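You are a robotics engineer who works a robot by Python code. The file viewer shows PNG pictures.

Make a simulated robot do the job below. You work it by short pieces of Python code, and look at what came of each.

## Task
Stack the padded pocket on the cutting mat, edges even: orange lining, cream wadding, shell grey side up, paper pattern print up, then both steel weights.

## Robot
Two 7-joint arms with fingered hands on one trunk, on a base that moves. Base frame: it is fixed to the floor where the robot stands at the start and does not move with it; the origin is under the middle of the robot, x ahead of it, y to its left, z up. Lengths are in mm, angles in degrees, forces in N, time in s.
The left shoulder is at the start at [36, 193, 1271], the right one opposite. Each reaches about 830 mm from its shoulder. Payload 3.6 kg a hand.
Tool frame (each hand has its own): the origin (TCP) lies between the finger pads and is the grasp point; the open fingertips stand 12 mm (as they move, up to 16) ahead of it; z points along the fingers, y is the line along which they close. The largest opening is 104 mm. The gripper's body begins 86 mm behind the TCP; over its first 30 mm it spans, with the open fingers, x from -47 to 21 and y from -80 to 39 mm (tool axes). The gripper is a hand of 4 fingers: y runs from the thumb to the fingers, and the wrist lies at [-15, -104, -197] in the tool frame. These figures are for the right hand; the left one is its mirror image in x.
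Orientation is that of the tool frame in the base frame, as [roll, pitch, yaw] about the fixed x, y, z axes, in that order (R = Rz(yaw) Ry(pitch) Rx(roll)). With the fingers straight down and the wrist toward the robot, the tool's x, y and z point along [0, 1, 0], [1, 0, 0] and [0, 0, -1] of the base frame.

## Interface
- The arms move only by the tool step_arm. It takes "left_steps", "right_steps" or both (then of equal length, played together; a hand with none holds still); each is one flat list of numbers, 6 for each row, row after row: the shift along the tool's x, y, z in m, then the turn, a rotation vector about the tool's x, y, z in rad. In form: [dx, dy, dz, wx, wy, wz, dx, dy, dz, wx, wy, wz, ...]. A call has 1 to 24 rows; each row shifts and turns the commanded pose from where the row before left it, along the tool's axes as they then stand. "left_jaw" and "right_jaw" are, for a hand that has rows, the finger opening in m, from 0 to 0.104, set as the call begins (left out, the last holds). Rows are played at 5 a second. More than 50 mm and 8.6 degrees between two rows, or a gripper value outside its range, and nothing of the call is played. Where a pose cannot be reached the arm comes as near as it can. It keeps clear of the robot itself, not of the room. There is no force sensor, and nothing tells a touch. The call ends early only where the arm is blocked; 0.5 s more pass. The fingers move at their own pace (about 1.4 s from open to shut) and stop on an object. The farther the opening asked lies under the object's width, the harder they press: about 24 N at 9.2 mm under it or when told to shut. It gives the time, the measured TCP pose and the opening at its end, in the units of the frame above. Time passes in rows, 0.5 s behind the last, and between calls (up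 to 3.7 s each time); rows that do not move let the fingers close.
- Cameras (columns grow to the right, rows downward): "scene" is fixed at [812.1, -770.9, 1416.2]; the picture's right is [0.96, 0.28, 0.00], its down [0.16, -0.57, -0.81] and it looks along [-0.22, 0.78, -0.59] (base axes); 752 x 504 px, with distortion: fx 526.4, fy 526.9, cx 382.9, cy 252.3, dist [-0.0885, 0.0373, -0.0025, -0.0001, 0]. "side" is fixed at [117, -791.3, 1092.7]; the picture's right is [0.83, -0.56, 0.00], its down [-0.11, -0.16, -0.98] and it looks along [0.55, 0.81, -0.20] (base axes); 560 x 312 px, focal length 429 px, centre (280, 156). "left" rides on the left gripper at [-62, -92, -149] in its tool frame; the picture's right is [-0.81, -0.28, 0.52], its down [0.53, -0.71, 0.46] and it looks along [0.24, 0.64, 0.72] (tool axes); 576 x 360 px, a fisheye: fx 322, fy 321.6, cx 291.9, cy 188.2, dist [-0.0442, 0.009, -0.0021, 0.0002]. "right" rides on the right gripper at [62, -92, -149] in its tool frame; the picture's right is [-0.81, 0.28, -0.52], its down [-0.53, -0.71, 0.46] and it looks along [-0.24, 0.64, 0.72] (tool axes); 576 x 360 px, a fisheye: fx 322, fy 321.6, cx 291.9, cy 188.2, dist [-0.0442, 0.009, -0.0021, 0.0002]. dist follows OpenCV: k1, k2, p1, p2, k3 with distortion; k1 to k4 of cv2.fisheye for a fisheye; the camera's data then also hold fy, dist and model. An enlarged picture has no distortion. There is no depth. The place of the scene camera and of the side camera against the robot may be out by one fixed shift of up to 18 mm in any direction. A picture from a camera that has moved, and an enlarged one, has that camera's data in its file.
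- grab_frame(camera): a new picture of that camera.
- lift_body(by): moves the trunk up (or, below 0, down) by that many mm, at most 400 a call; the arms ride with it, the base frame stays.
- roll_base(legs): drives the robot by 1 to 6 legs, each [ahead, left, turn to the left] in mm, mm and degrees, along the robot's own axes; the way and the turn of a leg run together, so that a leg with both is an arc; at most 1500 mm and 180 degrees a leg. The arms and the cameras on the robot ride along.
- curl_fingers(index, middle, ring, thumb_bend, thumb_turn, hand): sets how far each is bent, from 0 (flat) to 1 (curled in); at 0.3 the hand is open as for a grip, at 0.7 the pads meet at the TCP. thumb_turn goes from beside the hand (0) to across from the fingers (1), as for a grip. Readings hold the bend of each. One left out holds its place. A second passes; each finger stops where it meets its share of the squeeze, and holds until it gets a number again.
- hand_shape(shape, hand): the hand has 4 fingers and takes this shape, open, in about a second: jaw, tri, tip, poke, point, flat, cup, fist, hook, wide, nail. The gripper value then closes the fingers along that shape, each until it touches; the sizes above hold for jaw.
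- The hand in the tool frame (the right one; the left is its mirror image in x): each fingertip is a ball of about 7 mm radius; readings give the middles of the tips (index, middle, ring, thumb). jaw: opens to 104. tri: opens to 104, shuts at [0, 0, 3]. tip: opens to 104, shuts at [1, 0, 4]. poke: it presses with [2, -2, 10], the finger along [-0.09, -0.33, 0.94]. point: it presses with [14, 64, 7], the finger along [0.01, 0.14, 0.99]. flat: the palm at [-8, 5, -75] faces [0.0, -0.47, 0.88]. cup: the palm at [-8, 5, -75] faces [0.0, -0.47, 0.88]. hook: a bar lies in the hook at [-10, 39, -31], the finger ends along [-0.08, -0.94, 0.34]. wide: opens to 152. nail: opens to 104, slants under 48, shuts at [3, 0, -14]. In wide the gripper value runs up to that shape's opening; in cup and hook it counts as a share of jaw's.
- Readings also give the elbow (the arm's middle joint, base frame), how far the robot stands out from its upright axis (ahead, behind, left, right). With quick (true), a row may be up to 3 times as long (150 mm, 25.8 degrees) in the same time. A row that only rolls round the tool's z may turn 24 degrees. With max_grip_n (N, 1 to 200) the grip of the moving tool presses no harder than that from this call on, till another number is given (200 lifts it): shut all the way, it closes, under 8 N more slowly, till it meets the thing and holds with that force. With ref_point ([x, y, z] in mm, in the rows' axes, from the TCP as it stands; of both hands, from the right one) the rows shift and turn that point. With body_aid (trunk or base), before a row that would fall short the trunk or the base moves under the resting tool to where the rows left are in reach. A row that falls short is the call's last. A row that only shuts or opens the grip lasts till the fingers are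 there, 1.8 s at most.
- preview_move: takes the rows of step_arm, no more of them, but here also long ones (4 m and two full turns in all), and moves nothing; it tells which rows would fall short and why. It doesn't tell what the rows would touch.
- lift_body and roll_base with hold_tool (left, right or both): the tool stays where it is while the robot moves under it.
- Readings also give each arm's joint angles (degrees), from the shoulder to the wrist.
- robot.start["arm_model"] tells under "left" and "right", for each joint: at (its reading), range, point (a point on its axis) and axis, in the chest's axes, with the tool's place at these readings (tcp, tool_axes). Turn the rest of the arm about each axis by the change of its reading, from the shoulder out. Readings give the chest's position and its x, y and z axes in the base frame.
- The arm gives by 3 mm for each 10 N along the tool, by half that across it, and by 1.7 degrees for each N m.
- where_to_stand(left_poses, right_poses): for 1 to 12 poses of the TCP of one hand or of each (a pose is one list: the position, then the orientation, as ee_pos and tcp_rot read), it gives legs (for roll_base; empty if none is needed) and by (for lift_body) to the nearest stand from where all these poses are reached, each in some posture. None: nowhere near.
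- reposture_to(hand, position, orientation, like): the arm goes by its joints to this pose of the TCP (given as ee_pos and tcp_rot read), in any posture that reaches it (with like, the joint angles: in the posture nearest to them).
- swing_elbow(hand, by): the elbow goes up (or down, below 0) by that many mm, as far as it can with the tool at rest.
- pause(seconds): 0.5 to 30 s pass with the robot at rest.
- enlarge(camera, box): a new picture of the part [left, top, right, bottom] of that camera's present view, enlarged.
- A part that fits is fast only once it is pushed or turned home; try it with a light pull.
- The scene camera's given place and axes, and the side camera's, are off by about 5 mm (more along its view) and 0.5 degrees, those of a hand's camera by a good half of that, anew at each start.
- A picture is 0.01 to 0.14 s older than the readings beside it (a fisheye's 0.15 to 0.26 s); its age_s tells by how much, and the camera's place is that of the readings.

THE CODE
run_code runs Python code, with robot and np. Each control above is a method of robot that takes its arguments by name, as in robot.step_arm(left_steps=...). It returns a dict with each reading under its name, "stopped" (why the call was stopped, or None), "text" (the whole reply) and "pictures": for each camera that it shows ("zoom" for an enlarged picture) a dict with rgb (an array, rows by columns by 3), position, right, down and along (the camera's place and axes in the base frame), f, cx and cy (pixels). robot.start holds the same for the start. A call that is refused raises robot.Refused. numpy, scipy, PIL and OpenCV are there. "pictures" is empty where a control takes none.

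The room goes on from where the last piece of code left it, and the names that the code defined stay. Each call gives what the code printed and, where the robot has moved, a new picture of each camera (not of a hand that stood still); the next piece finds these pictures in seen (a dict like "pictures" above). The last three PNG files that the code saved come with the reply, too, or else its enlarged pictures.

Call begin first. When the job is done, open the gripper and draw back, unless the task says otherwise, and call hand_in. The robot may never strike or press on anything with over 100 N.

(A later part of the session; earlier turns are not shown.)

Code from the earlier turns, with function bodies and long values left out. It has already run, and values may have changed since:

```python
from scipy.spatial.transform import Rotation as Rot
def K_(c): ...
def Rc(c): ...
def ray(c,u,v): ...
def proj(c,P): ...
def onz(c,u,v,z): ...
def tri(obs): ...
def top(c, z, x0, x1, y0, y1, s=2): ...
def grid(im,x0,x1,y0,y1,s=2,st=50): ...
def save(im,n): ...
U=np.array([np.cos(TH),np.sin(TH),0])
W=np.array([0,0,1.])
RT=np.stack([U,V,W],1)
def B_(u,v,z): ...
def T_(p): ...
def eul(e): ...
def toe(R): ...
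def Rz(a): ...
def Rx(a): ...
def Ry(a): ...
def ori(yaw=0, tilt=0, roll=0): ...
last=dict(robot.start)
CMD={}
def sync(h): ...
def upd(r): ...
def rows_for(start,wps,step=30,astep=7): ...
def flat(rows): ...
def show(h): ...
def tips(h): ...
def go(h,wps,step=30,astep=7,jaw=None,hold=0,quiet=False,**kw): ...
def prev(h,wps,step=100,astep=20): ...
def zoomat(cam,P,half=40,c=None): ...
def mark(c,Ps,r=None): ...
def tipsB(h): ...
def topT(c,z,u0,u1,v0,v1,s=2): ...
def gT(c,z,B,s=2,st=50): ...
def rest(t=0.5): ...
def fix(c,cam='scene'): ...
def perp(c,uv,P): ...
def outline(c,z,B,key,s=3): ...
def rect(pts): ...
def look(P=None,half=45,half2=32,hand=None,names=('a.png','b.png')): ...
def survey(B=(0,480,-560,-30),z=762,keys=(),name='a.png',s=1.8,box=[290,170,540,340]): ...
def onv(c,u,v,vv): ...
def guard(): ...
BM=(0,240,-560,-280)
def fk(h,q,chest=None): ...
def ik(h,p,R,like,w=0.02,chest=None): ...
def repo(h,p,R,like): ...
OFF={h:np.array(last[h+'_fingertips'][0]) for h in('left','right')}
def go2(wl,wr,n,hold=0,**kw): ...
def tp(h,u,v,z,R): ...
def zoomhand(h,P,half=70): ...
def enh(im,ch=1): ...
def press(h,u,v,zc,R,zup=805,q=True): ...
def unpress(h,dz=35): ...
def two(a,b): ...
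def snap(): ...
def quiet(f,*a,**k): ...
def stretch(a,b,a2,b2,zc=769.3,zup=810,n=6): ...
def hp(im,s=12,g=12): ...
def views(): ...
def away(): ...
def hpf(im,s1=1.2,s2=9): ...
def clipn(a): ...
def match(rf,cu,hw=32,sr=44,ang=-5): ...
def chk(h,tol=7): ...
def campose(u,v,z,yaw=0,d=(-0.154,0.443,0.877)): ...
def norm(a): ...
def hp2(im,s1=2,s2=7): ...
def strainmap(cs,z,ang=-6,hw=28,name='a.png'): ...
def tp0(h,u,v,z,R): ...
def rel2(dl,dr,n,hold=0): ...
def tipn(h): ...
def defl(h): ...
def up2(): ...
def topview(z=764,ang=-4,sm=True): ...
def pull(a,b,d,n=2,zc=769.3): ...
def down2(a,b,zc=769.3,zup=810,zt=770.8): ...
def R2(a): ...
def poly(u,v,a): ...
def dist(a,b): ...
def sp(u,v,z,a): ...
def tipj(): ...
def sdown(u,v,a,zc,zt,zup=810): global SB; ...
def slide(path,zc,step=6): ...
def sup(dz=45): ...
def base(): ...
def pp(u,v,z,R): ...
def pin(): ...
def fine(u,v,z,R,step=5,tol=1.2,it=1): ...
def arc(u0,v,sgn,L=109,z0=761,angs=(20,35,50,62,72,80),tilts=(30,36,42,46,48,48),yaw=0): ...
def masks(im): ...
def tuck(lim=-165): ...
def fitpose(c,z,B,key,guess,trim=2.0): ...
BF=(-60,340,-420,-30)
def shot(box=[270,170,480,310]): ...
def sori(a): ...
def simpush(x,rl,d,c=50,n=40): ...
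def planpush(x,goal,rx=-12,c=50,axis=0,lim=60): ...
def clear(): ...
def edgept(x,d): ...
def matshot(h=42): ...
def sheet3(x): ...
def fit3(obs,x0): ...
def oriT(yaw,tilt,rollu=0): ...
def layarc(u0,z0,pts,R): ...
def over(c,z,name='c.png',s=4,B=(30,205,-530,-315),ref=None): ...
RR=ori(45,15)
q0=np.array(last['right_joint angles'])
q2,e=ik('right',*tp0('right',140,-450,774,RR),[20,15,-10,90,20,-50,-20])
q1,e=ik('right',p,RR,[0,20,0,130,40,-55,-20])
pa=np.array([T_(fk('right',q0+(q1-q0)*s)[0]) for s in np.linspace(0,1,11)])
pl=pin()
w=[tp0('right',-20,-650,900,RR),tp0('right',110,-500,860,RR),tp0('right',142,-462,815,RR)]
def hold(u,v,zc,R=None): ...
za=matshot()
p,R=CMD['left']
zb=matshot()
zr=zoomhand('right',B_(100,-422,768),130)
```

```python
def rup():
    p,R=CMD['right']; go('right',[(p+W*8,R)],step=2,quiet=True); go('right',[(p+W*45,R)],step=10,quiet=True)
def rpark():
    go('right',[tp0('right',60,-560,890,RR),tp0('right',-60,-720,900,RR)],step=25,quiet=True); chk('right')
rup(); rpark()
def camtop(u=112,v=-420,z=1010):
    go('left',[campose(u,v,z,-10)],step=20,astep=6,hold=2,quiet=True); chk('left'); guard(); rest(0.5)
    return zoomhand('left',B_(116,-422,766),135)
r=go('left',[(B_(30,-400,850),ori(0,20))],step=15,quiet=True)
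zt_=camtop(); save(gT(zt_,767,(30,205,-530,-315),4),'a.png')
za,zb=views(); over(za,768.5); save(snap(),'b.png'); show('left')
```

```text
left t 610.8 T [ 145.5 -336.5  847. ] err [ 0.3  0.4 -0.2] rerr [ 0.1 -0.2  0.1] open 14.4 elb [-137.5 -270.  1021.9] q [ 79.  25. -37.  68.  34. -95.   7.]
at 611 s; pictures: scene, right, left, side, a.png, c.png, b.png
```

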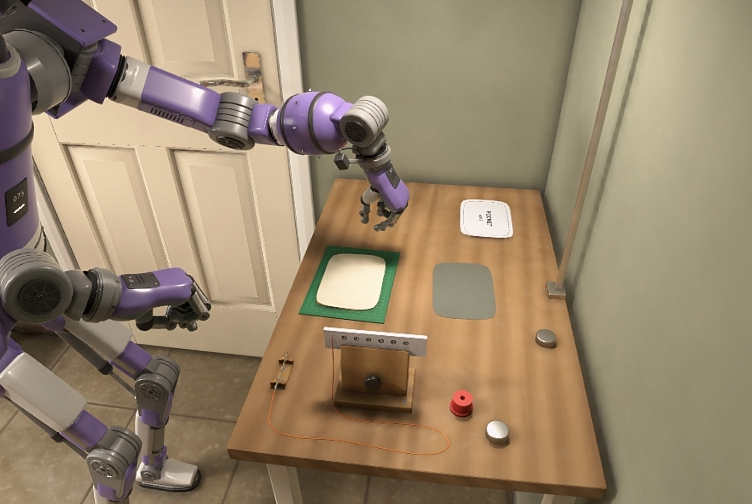

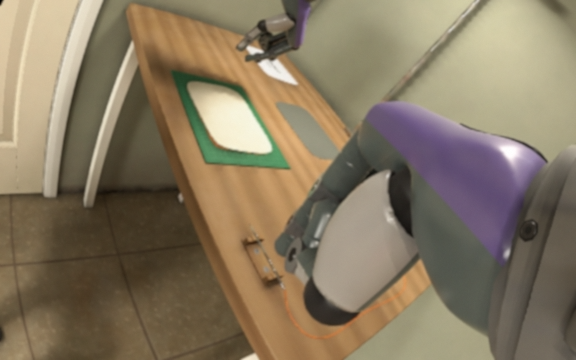

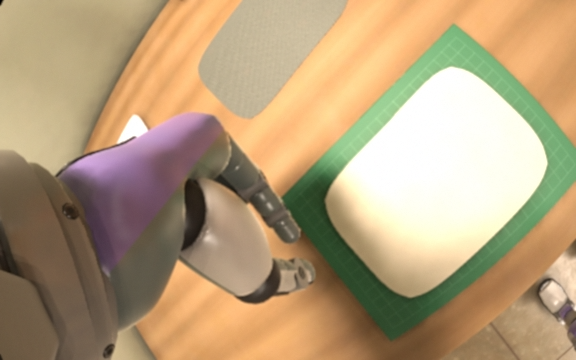

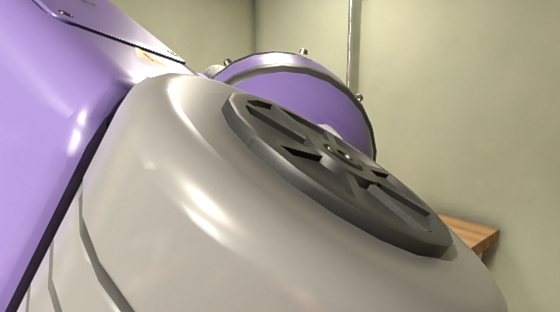

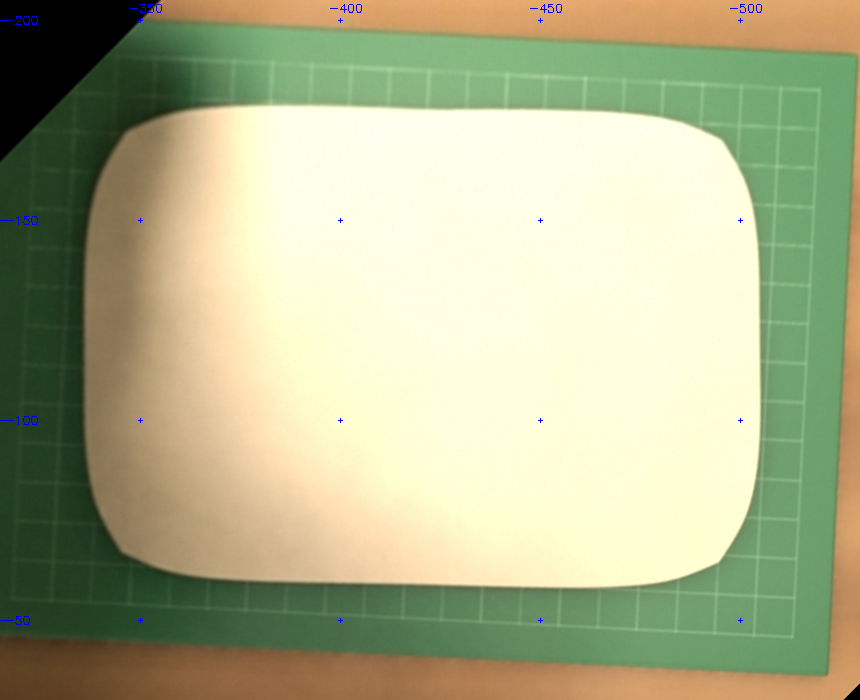

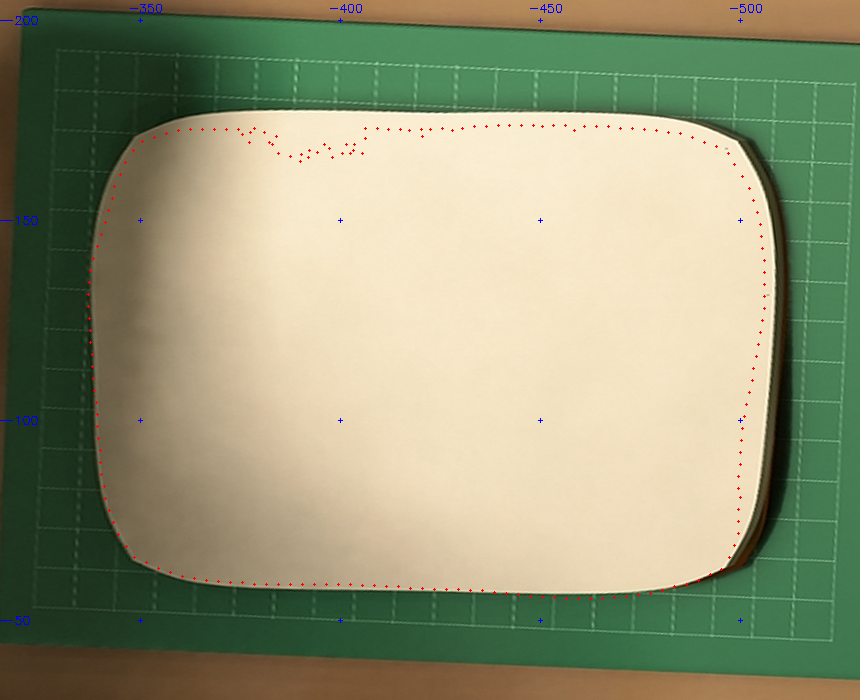

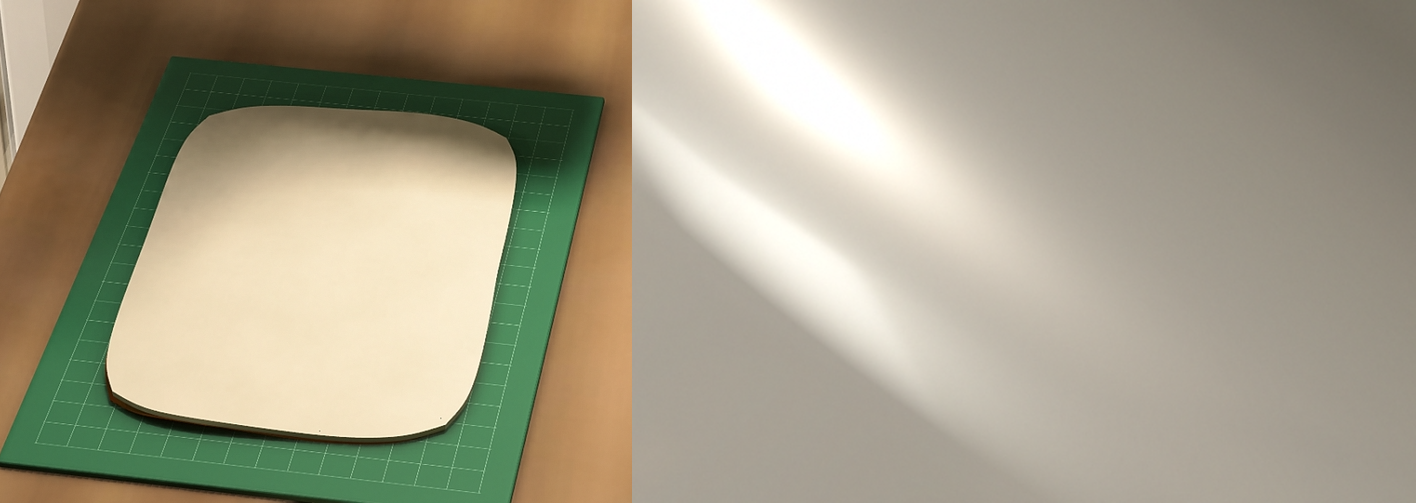

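```python
WADO=outline(za,768.5,BM,'wad'); ZA_W=za; ZT_W=zt_
show('right')
def rhang():
    go('right',[tp0('right',-85,-760,835,RR)],step=20,quiet=True); chk('right')
    q0=np.array(last['right_joint angles']); q1=np.array([2,15,-1,49,2,-75,2.])
    pa=np.array([T_(fk('right',q0+(q1-q0)*s)[0]) for s in np.linspace(0,1,11)]); assert pa[:,0].max()<-60,pa
    p,R,_=fk('right',q1); repo('right',p,R,q1)
r=upd(robot.swing_elbow(hand='right',by=-80)); sync('right'); show('right')
rhang()
r=go('left',[(B_(110,-380,870),ori(0,-5))],step=20); guard()
upd(robot.hand_shape(shape='jaw',hand='left')); r=go('left',[],jaw=104,hold=4,max_grip_n=200,quiet=True)
r=upd(robot.roll_base(legs=[[150,0,0]])); sync('left');sync('right'); base(); show('left')
ft=np.array(last['left_fingertips']); OFFJ=(ft[0]+ft[1])/2; print(ft)
def sori(a): return ori(a,-9,3.0)
print((ft@sori(0).T)[:,2])
```

```text
right t 610.8 T [ -60.5 -721.7  902.6] err [-0.8 -0.1  0. ] rerr [-0.  -0.3 -0.1] open 0.0 elb [ -352.4 -1053.8  1037.8] q [ 26.  64. -18. 140.  52. -47.  10.]
right t 611.8 T [ -60.7 -721.5  902.5] err [0. 0. 0.] rerr [0. 0. 0.] open 0.0 elb [-381.8 -990.2  958.4] q [ 19.  44.  -3. 140.  55. -64.  -6.]
right t 616.6 T [-579.5 -928.4  515.7] err [0. 0. 0.] rerr [0. 0. 0.] open 0.0 elb [-477.4 -853.9  895.4] q [  2.  16.  -3.  48.   4. -75.   3.]
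left t 617.9 T [ 109.8 -380.6  869.3] err [-0.2 -0.6 -0.7] rerr [-0.1  0.2  0.2] open 14.4 elb [-210.3 -231.5  968.2] q [ 60.  32. -28. 104.  28. -89.  30.]
base [-296.5 -578.4    0. ] 8.9 [-415.0, 121.0] [-247.9 -579.3 1191. ]
left t 621.6 T [ 259.3 -380.   869.2] err [0. 0. 0.] rerr [0. 0. 0.] open 99.0 elb [ -59.  -231.8  968.8] q [ 60.  32. -28. 104.  29. -89.  30.]
[[ -6.2  59.    3.6]
 [ 10.5  59.5   3.3]
 [ 27.5  59.5  -0.1]
 [  0.2 -60.2   2. ]]
[-13.1 -12.   -7.8   7.5]
at 622 s; pictures: scene, right, left, side
```

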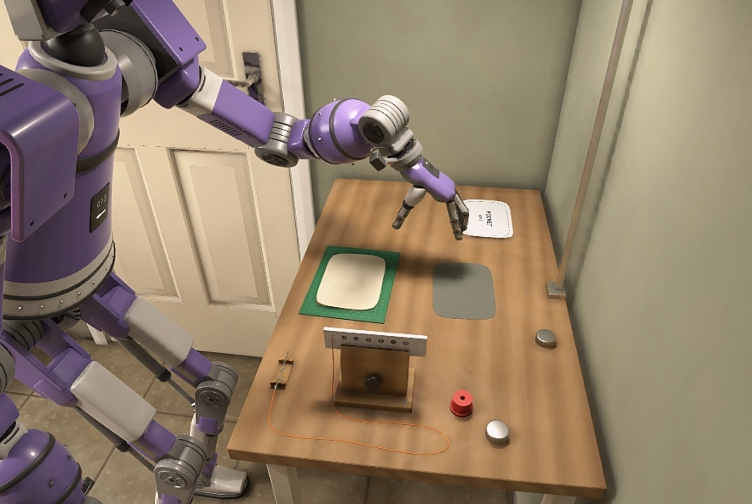

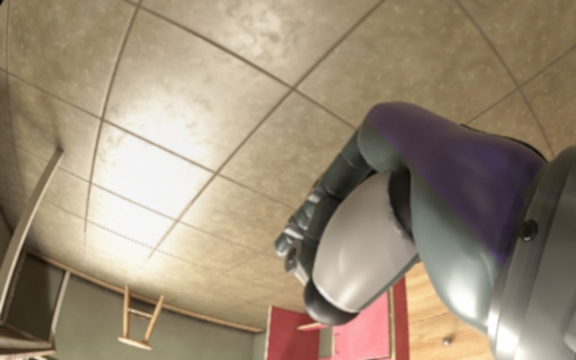

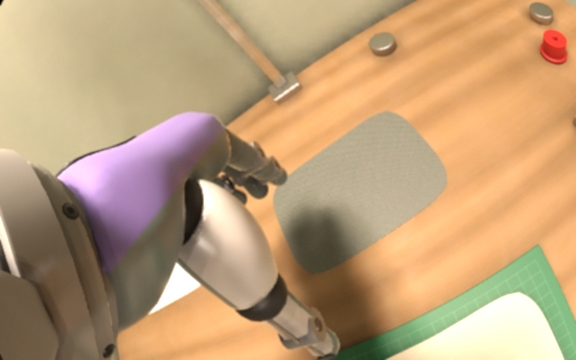

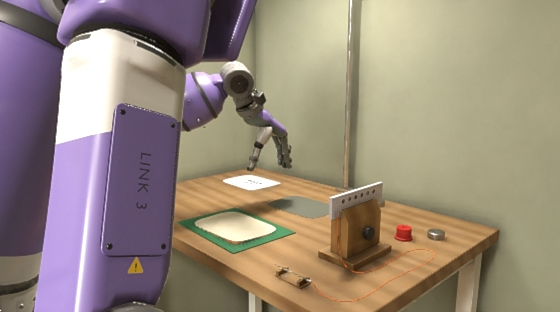

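```python
def sori(a): return ori(a,-10.5,2.5)
BS=(150,470,-540,-40)
def shot2(): return fix(robot.enlarge(camera='scene',box=[330,175,540,335])['pictures']['zoom'])
sdown(336,-418,2.4,765.5,768.5,zup=805)
slide([(300,-385,6),(288,-340,11)],765.5)
c=shot2(); xs=fitpose(c,761.5,(210,400,-470,-235),'grey',[288,-340,11]); save(gT(c,761.5,BS,1.8),'a.png')
```

```text
down [ 336.6 -418.2  768.7] [ 0.8  0.8 -0.9] [768.2 769.2 773.4 790.7]
at [ 289.8 -342.5  768.3] [ -94.  -238.1  942.7]
grey pose [ 289.9 -340.4   11.4] inliers 0.5
at 631 s; pictures: scene, left, side, a.png
```

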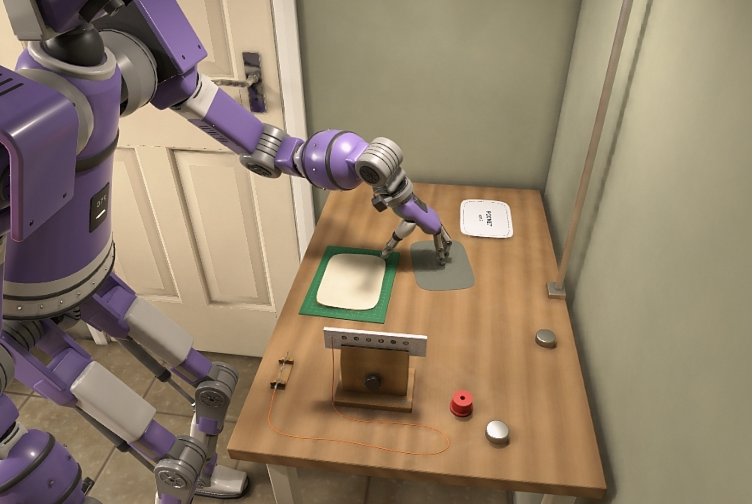

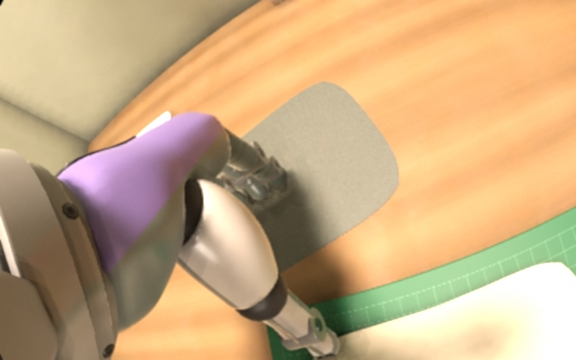

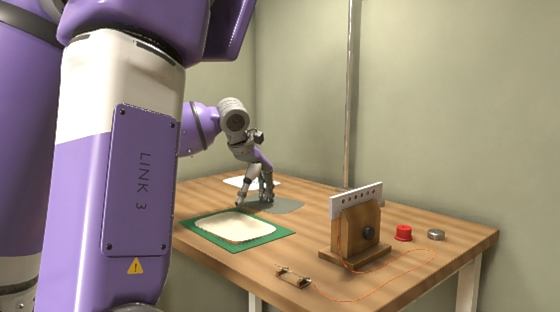

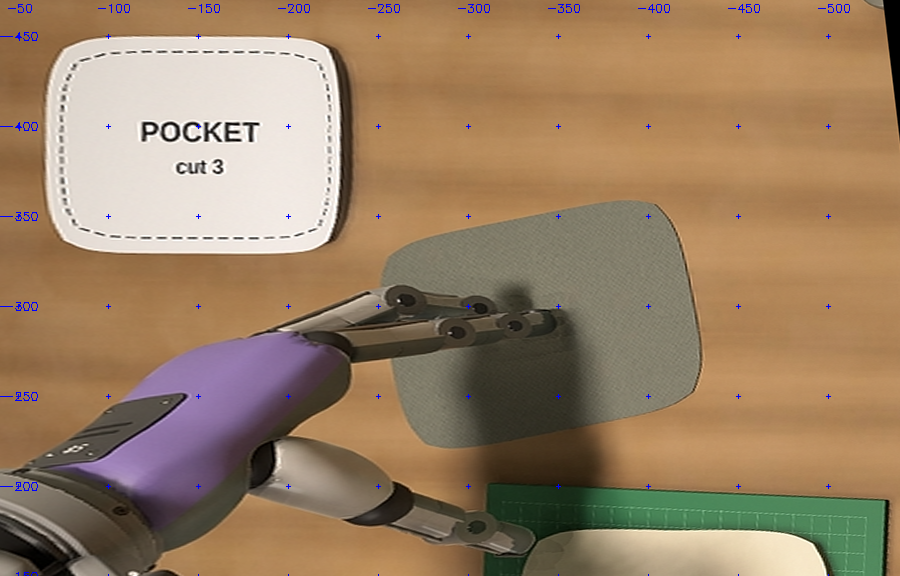

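```python
def tuck2(lim=-185):
    e=T_(last['left_elbow'])
    if e[1]>lim:
        upd(robot.swing_elbow(hand='left',by=-35)); print('tuck',e,T_(last['left_elbow']),tipj(), last['text'].split('\n')[-1])
slide([(275,-290,15)],765.5); tuck2()
slide([(260,-245,16)],765.5); tuck2()
c=shot2(); xs=fitpose(c,761.5,(170,350,-380,-120),'grey',[262,-245,16]); save(gT(c,761.5,BS,1.8),'a.png')
```

```text
at [ 277.6 -292.3  768.5] [-112.5 -211.4  950.4]
at [ 261.9 -245.3  768. ] [-134.8 -185.1  963.6]
grey pose [ 262.7 -243.5   16.4] inliers 0.63
at 635 s; pictures: scene, left, side, a.png
```

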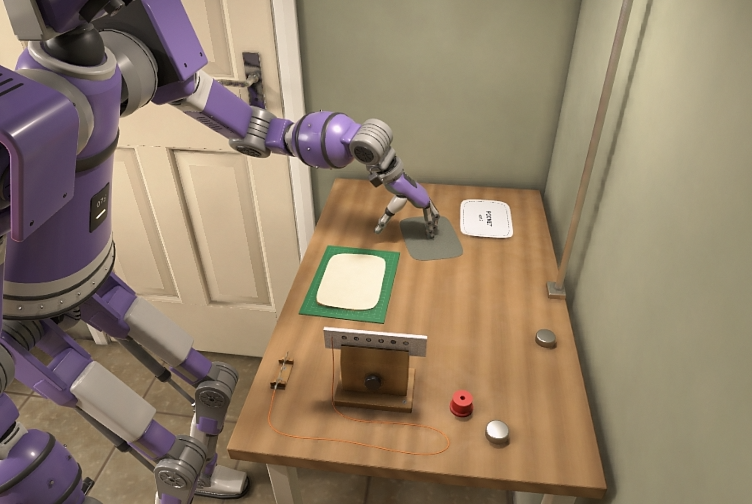

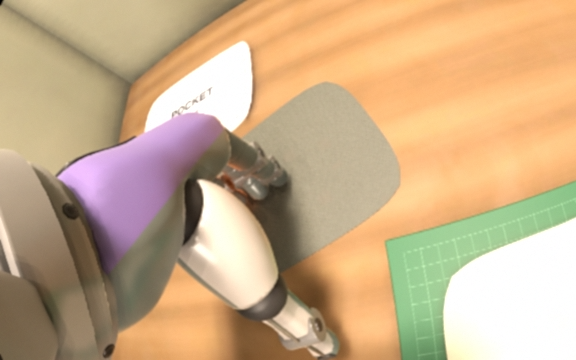

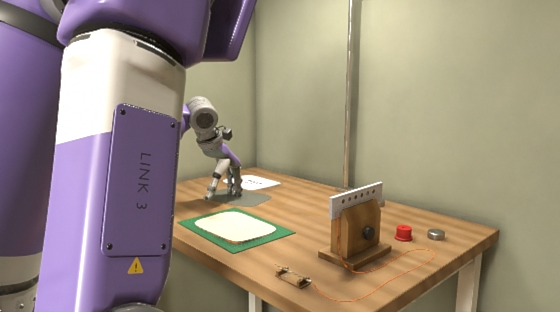

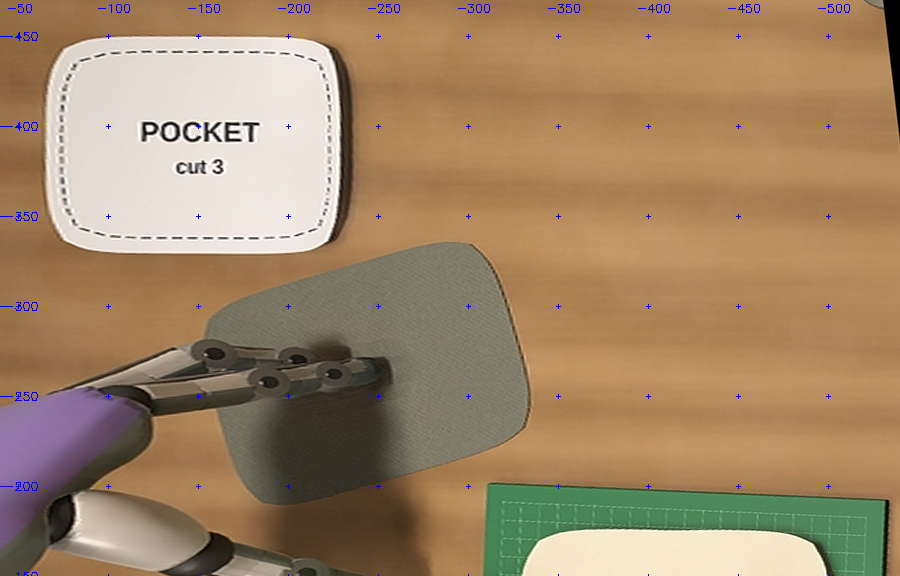

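```python
tuck2(-190)
slide([(238,-207,14),(205,-202,10)],765.5); sup(60); tuck2(-190); sync('left')
r=upd(robot.roll_base(legs=[[-150,0,0]])); sync('left');sync('right'); base(); show('left')
c=shot(); xs=fitpose(c,761.5,(115,300,-305,-100),'grey',[207,-201,10])
a=np.array(xs[:2])+R2(xs[2])@[10,0]
sdown(*a,xs[2],765.5,768.5,zup=805); tuck2(-190)
slide([(a[0]-70,-203,7)],765.5); tuck2(-190)
slide([(a[0]-130,-204,5)],765.5); tuck2(-190)
c=shot(); xs=fitpose(c,761.5,(0,170,-305,-100),'grey',[77,-204,5]); save(gT(c,761.5,BF,1.8),'a.png')
```

```text
tuck [-134.8 -185.1  963.6] [-138.8 -220.7  932.4] [ 261.7 -244.7  768.1] chest axes: [[0.8804, 0.1414, -0.4527], [-0.1584, 0.9874, 0.0002], [0.447, 0.0716, 0.8917]]
at [ 206.1 -202.4  769.3] [-200.2 -180.   947.6]
tuck [-191.7 -171.   964.1] [-179.5 -215.1  926.9] [ 206.  -202.4  826.1] chest axes: [[0.8801, 0.1412, -0.4533], [-0.1585, 0.9874, 0.0], [0.4475, 0.0718, 0.8914]]
base [-447.7 -578.8    0. ] 9.1 [-415.0, 121.0] [-396.4 -580.2 1192.1]
left t 644.7 T [  -1.8 -214.8  839.9] err [0. 0. 0.] rerr [0. 0. 0.] open 98.7 elb [-327.5 -213.1  927.4] q [ 32.  32.  11. 114.  28. -95.  11.]
grey pose [ 205.2 -199.9   18.7] inliers 1.0
down [ 215.  -195.9  767.5] [-0.9 -0.8  0.1] [767.  767.8 772.1 789.4]
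at [ 144.8 -204.2  768.6] [-264.7 -232.4  936.2]
at [  86.4 -202.4  768.2] [-322.2 -219.6  925.8]
grey pose [  78.1 -205.9   11.2] inliers 0.48
at 656 s; pictures: scene, right, left, side, a.png
```

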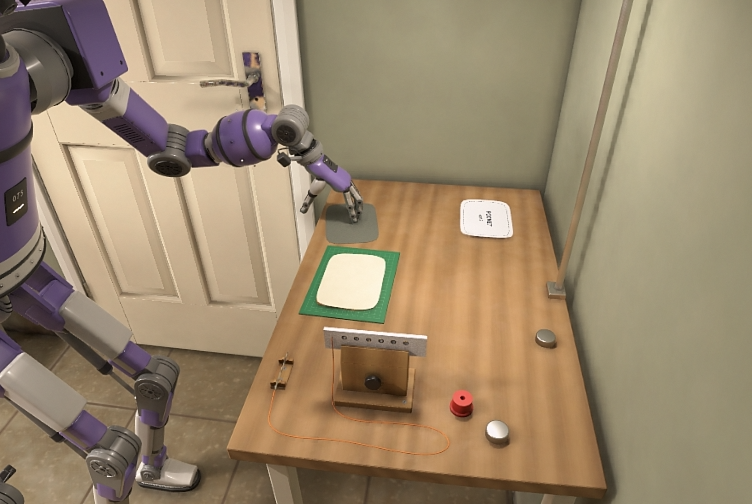

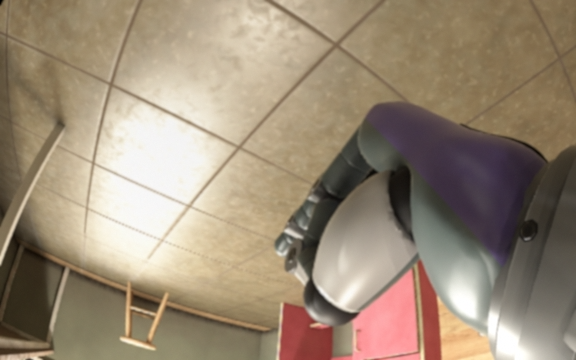

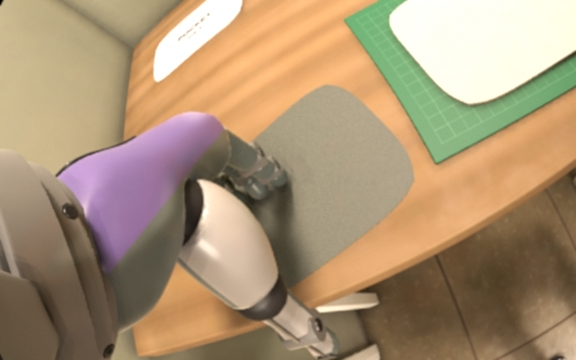

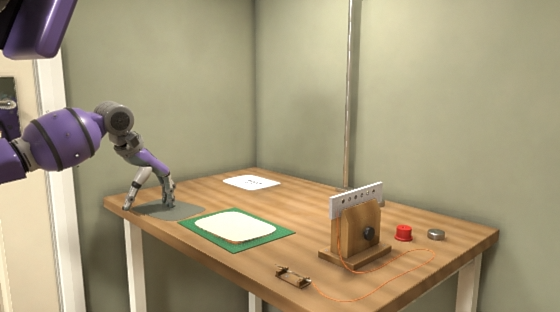

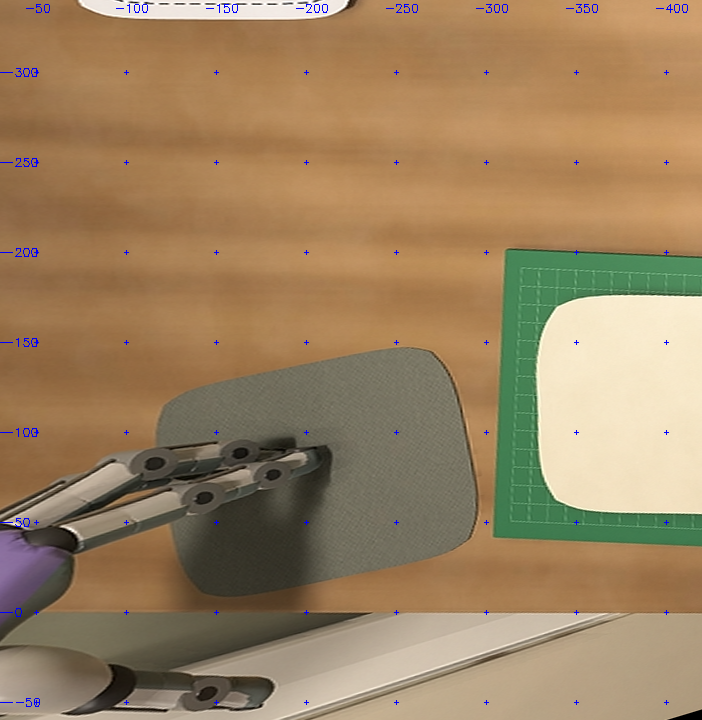

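```python
slide([(a[0]-175,-200,1)],765.5); sup(55); tuck2(-190); sync('left')
r=go('left',[(B_(-75,-260,850),ori(8,10))],step=20); guard()
upd(robot.hand_shape(shape='tip',hand='left'))
c=shot(); xs=fitpose(c,761.5,(3,120,-300,-100),'grey',[33,-202,8]); save(gT(c,761.5,BF,1.8),'a.png')
aw=xs[2]; RP=ori(aw,65)
w=[(B_(-80,-245,825),ori(aw,30)),pp(*edgept(xs,110),772,RP)]
prev('left',w)
r=go('left',w[:1],step=20,jaw=30,max_grip_n=3); guard(); r=go('left',w[1:],step=15,astep=5); guard(); chk('left')
fine(*edgept(xs,85),761,RP,step=10); print(edgept(xs,60))
za,zb=look(B_(-15,-210,760),half=34,half2=26,names=('b.png','c.png'))
```

```text
at [  41.6 -200.1  769. ] [-365.4 -203.5  928.3]
tuck [-353.8 -189.9  939.9] [-333.1 -239.8  911.5] [  40.6 -199.2  819.6] chest axes: [[0.8799, 0.1413, -0.4537], [-0.1585, 0.9874, 0.0002], [0.448, 0.0717, 0.8912]]
left t 663.6 T [ -74.2 -259.9  850.8] err [0.8 0.1 0.8] rerr [ 0.1  0.  -0.1] open 98.5 elb [-461.1 -307.8  888.7] q [  6.  12.  26. 140.  23. -77.   0.]
grey pose [  28.7 -202.2    8. ] inliers 0.65
every row is in reach
left fingertips at the last pose, as now bent (base frame): [[327.0, 173.0, 825.0], [256.0, 160.0, 791.0], [243.0, 173.0, 791.0], [278.0, 158.0, 719.0]]
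left t 667.8 T [ -79.5 -244.6  825.4] err [0.5 0.4 0.4] rerr [-0.   0.2  0.2] open 43.2 elb [-557.8 -304.4  936.2] q [-14.  13.  23. 133.  23. -30.   1.]
left t 669.7 T [ -84.1 -217.4  774.1] err [-0.5 -0.3 -0. ] rerr [0.3 0.1 0.2] open 30.5 elb [-538.7 -282.3  930.4] q [-11.  18.  10.  94.  22.  42.   2.]
pin [ -55.7 -214.2  759.5] open 30.5 elb [-509.1 -280.1  919.4] q [-5. 19.  8. 89. 21. 42.  2.]
[ -30.7 -210.5]
at 671 s; pictures: scene, left, side, a.png, b.png, c.png
```

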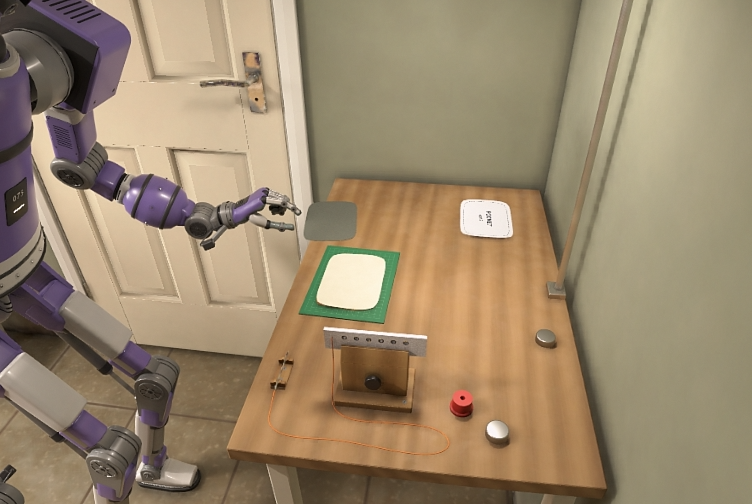

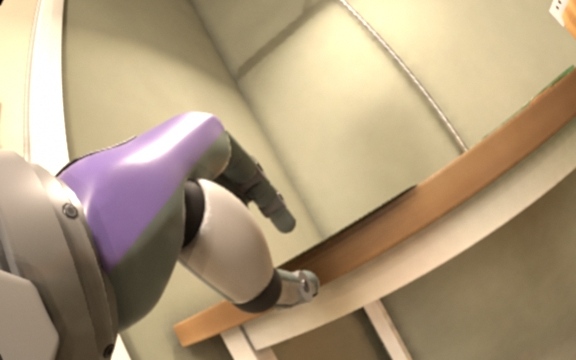

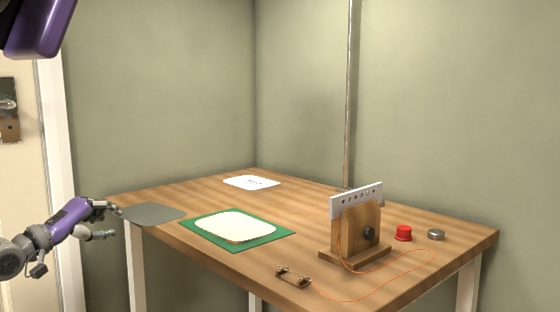

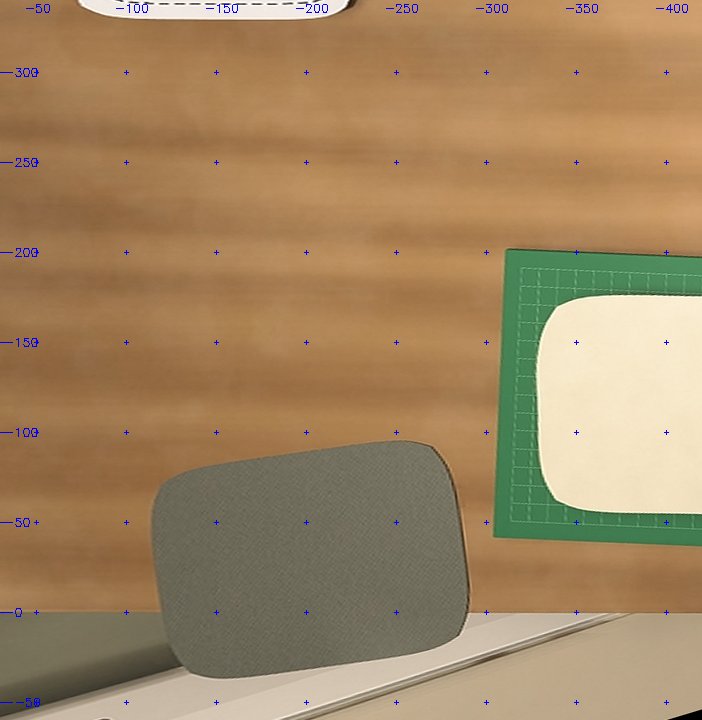

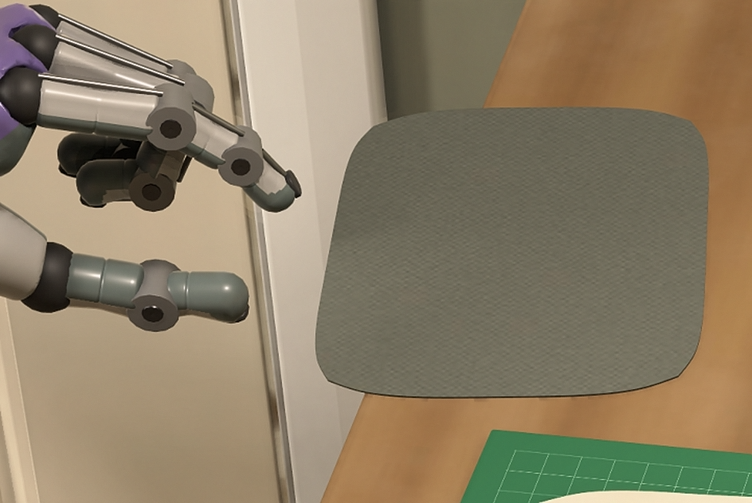

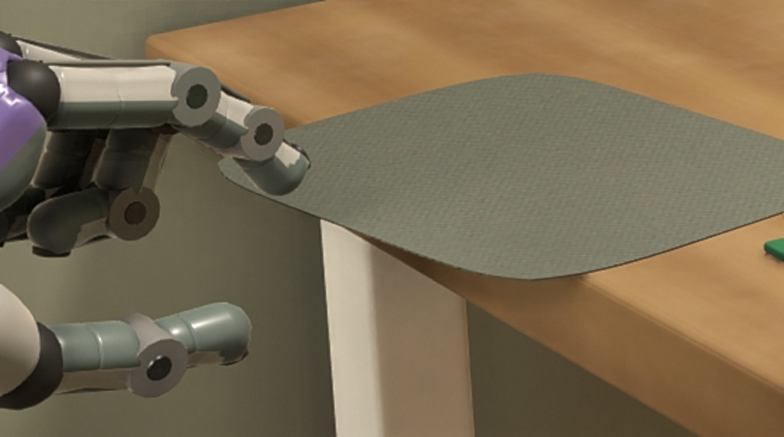

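```python
fine(*edgept(xs,48),761,RP,step=5)
r=go('left',[],jaw=0,hold=9,max_grip_n=3); print(last['left_fingertips'])
fine(*edgept(xs,46),795,ori(aw,55),step=4,it=0)
za,zb=look(B_(20,-205,775),half=40,half2=30,names=('d.png','c.png'))
w=[pp(-10,-208,850,ori(aw,48)),pp(5,-225,890,ori(aw-2,45)),pp(130,-421,892,ori(-0.6,45))]
for x in w: r=go('left',[x],step=12,astep=3); guard(); assert chk('left')
rest(1)
za,zb=look(B_(135,-422,820),half=58,half2=44)
lc=robot.grab_frame(camera='left')['pictures']['left']
```

```text
pin [ -20.8 -209.1  762.2] open 30.5 elb [-487.3 -277.9  905.6] q [ 0. 20.  8. 86. 21. 39.  2.]
left t 676.7 T [ -24.2 -208.7  764.2] err [-1.9 -0.2  1.1] rerr [0.1 0.2 0.1] open 0.0 elb [-487.3 -277.9  905.6] q [ 0. 20.  8. 86. 21. 39.  2.]
[[-1.9, 4.3, 2.7], [9.8, -4.2, -53.0], [25.1, -5.5, -61.3], [0.5, -9.1, 3.9]]
pin [ -17.4 -209.   795.7] open 0.0 elb [-509.8 -272.3  917.4] q [ -5.  20.  14. 104.  24.  16.  -0.]
left t 680.3 T [ -12.5 -208.3  854.3] err [ 0.2 -0.7  1.3] rerr [ 0.  -0.2  0.2] open 0.0 elb [-511.8 -276.3  922.8] q [ -6.  19.  21. 120.  26.  -8.   1.]
left t 681.5 T [   1.6 -224.9  894.3] err [-1.  -0.5  1.2] rerr [0.3 0.1 0.1] open 0.0 elb [-496.  -272.6  914.7] q [ -2.  19.  23. 128.  27. -23.   1.]
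left t 686.0 T [ 127.5 -422.4  896.3] err [-0.1 -2.2  1.2] rerr [ 0.1  0.3 -0. ] open 0.0 elb [-354.9 -342.4  873.2] q [ 26.   9. -10. 116. -15. -34.  22.]
at 687 s; pictures: scene, left, side, c.png, a.png, b.png
```

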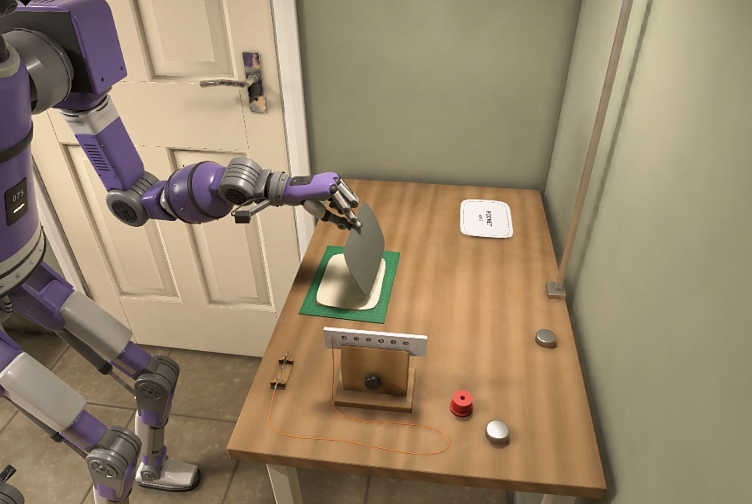

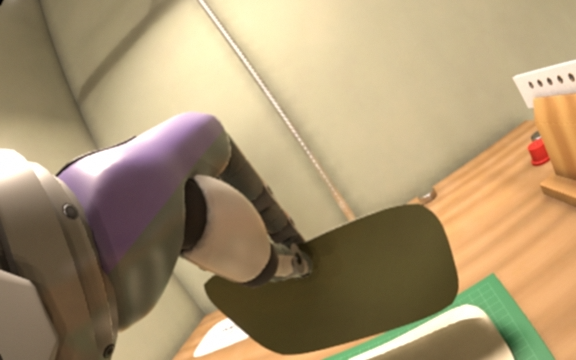

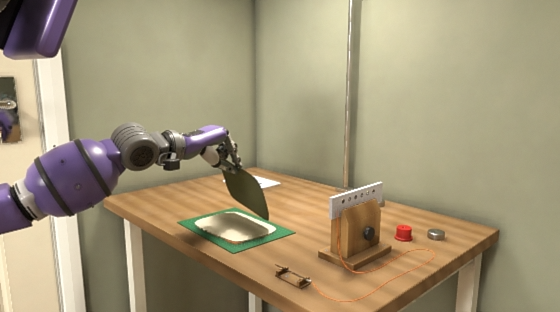

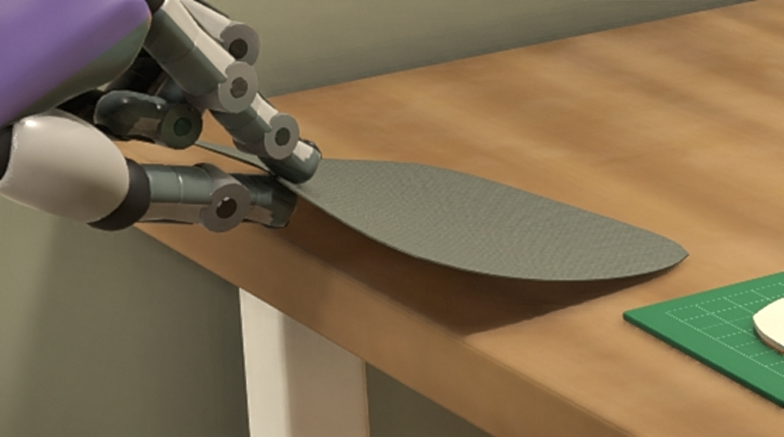

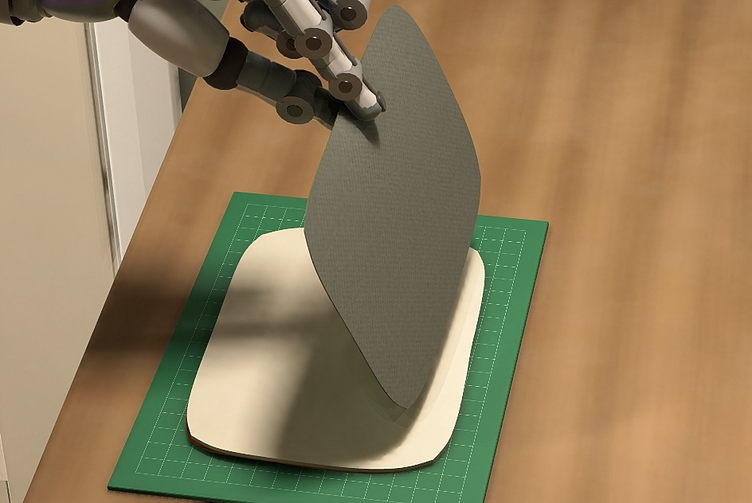

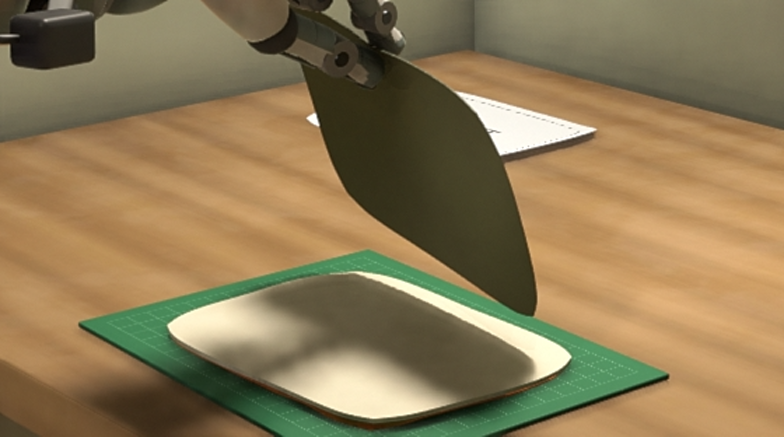

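```python
print(T_(tri([(za,304,232),(zb,470/1.4,105/1.4)])[0]),T_(tri([(za,407,408),(zb,533/1.4,315/1.4)])[0]),T_(tri([(za,481,185),(zb,350/1.4,195/1.4)])[0]))
obs=[(za,[(304,232),(318,175),(330,295),(370,365),(407,408),(437,330),(462,260),(481,185),(455,100),(425,40),(397,5)]),
     (zb,[(a/1.4,b/1.4) for a,b in [(470,105),(430,75),(497,150),(522,230),(533,315),(480,293),(410,240),(365,210),(333,150),(310,85)]]),
     (lc,[(422,205),(380,211),(445,235),(458,285),(450,306),(410,326),(350,343),(285,354),(240,330),(205,287)])]
x3=fit3(obs,[150,-418,845,-5,70,8])
R=Rot.from_euler('ZYZ',x3[3:6],degrees=True).as_matrix(); print('pin',pin(),'in sheet',R.T@(pin()-x3[:3]))
for cx,cy in [(-53.5,75.7),(-53.5,-75.7),(53.5,-75.7),(53.5,75.7),(59,-50)]: print(R@[cx,cy,0]+x3[:3])
```

```text
[ 118.3 -498.4  886.1] [ 157.6 -489.7  787.3] [ 171.9 -343.2  804.4]
[ 146.2 -418.4  844.9   -8.4   69.8    9. ] [2.4 0.8 0.1 0.1 0.5 2.8 1.1 0.2 0.1 0.2 0.1 1.3 0.6 1.7 2.2 1.7 0.2 1.3
 0.1 2.7 2.1 3.9 2.6 4.5 2.9 0.  1.1 0.2 0.4 1.6 0.5]
pin [ 129.6 -423.   893.3] in sheet [-51.3   1.    1.9]
[ 133.8 -349.4  905.6]
[ 120.1 -498.5  883.5]
[ 158.6 -487.4  784.3]
[ 172.4 -338.2  806.4]
[ 163.  -461.5  782.9]
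at 687 s; pictures: none, as the robot has not moved
```

```python
print('wad corners',T_(tri([(za,190,437),(zb,372/1.4,418/1.4)])[0]),T_(tri([(za,433,462),(zb,571/1.4,356/1.4)])[0]),'mat',T_(tri([(za,108,488),(zb,372/1.4,452/1.4)])[0]),T_(tri([(za,548,221),(zb,367/1.4,251/1.4)])[0]))
R1=ori(-0.8,45); sync('left'); print(pin())
r=go('left',[pp(144,-433,892,R1)],step=4,hold=2,quiet=True); print(pin())
r=go('left',layarc(178,769,[(17.5,113,-433),(25,109,-431),(37,107.5,-428),(50,106.5,-425)],R1),step=4,hold=1,quiet=True); print(pin())
za=matshot(); over(za,769,'a.png',ref=WADO)
r=go('left',layarc(178,769,[(62,106.5,-423),(72,106.5,-422),(79.5,106.5,-421.5)],R1),step=4,hold=2); print(pin(),tips('left')[3])
za,zb=look(B_(116,-422,772),half=42,half2=32,names=('d.png','b.png')); over(za,769.5,'c.png',ref=WADO)
```

```text
wad corners [  63.8 -499.9  770.3] [ 170.  -500.6  768.3] mat [  37.  -537.1  774.2] [ 202.2 -314.3  763.7]
[ 129.6 -423.   893.3]
[ 142.3 -432.6  890.8]
[  95.9 -424.   836.7]
left t 696.6 T [  70.  -420.2  791.6] err [-0.9  0.5  0.1] rerr [ 0.1 -0.2  0.2] open 0.0 elb [-428.3 -356.1  877. ] q [ 13.   6.  -8. 108. -35. -14.  39.]
[  72.4 -421.   788.5] [  66.3 -419.6  782.4]
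at 697 s; pictures: scene, left, side, d.png, b.png, c.png
```

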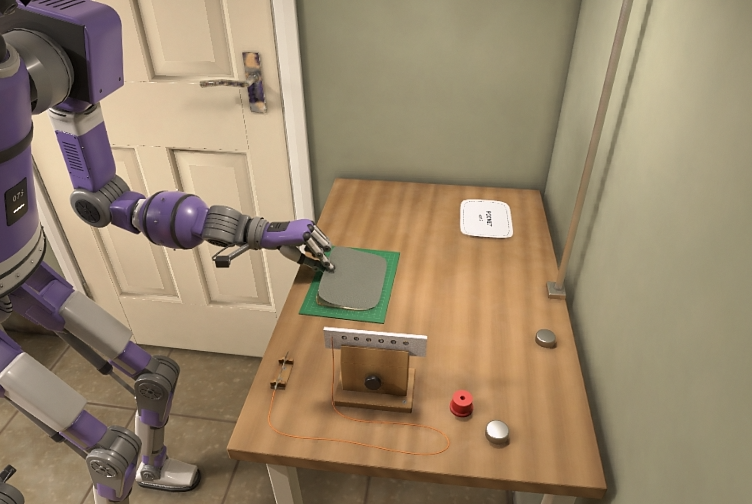

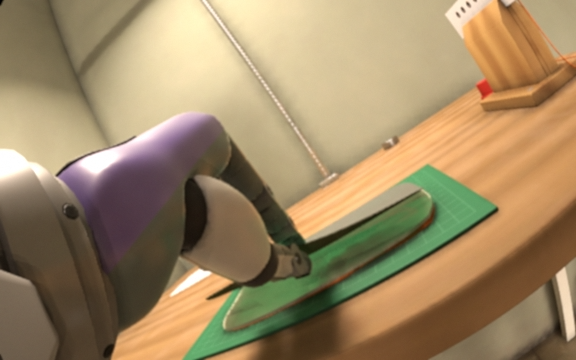

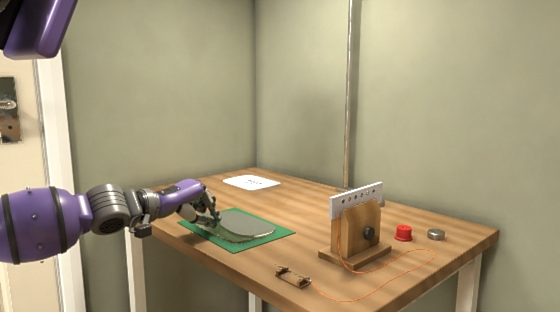

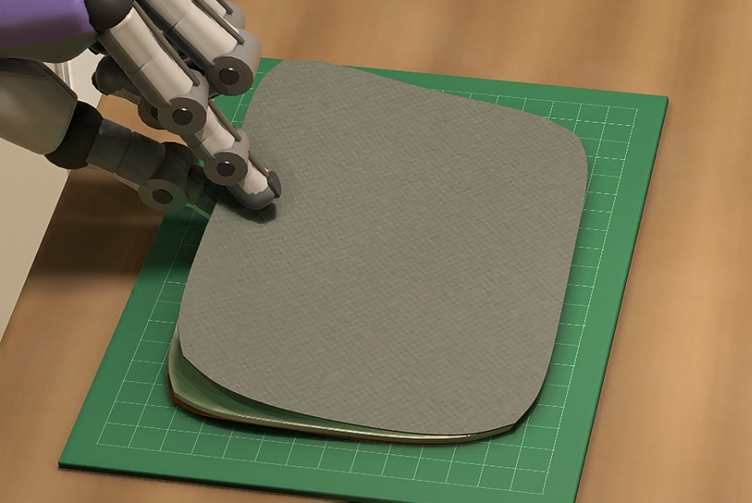

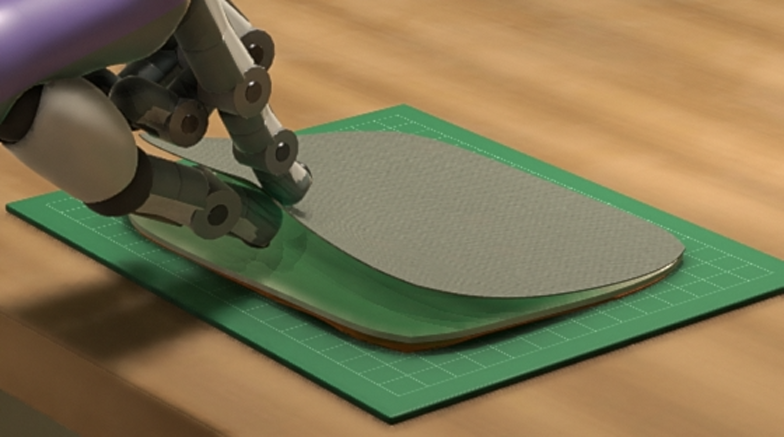

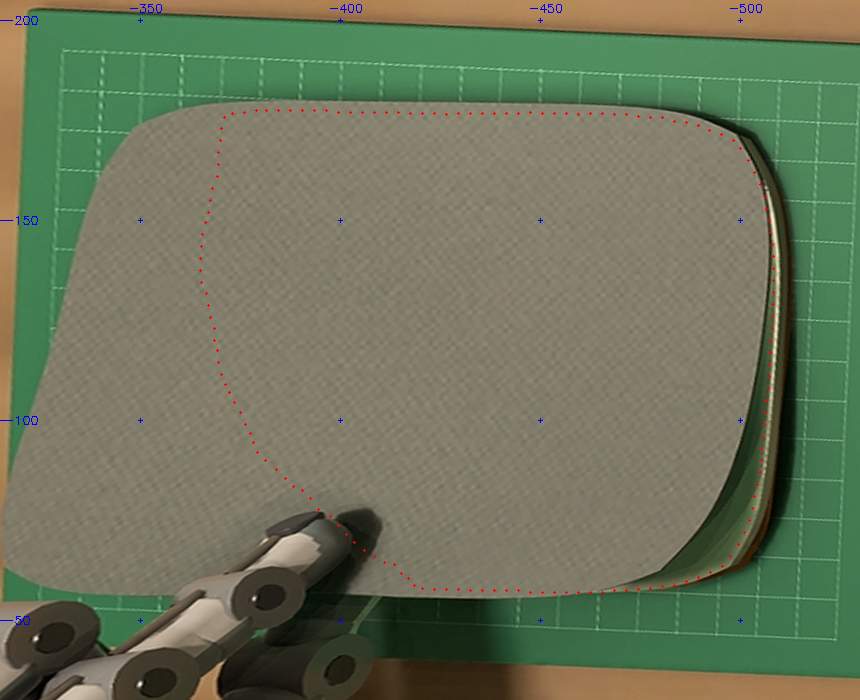

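```python
p,R=CMD['left']; r=go('left',[(p-U*3.5,R)],step=0.7,hold=2); print(pin())
za=matshot(); over(za,769.5,'c.png',ref=WADO); save(za['rgb'],'a.png')
```

```text
left t 698.1 T [  65.7 -419.8  791.3] err [-1.7  0.9 -0.2] rerr [ 0.1 -0.1  0.2] open 0.0 elb [-430.8 -357.3  878.7] q [ 12.   6.  -8. 108. -35. -13.  39.]
[  68.1 -420.6  788.2]
at 698 s; pictures: scene, left, side, c.png, a.png
```

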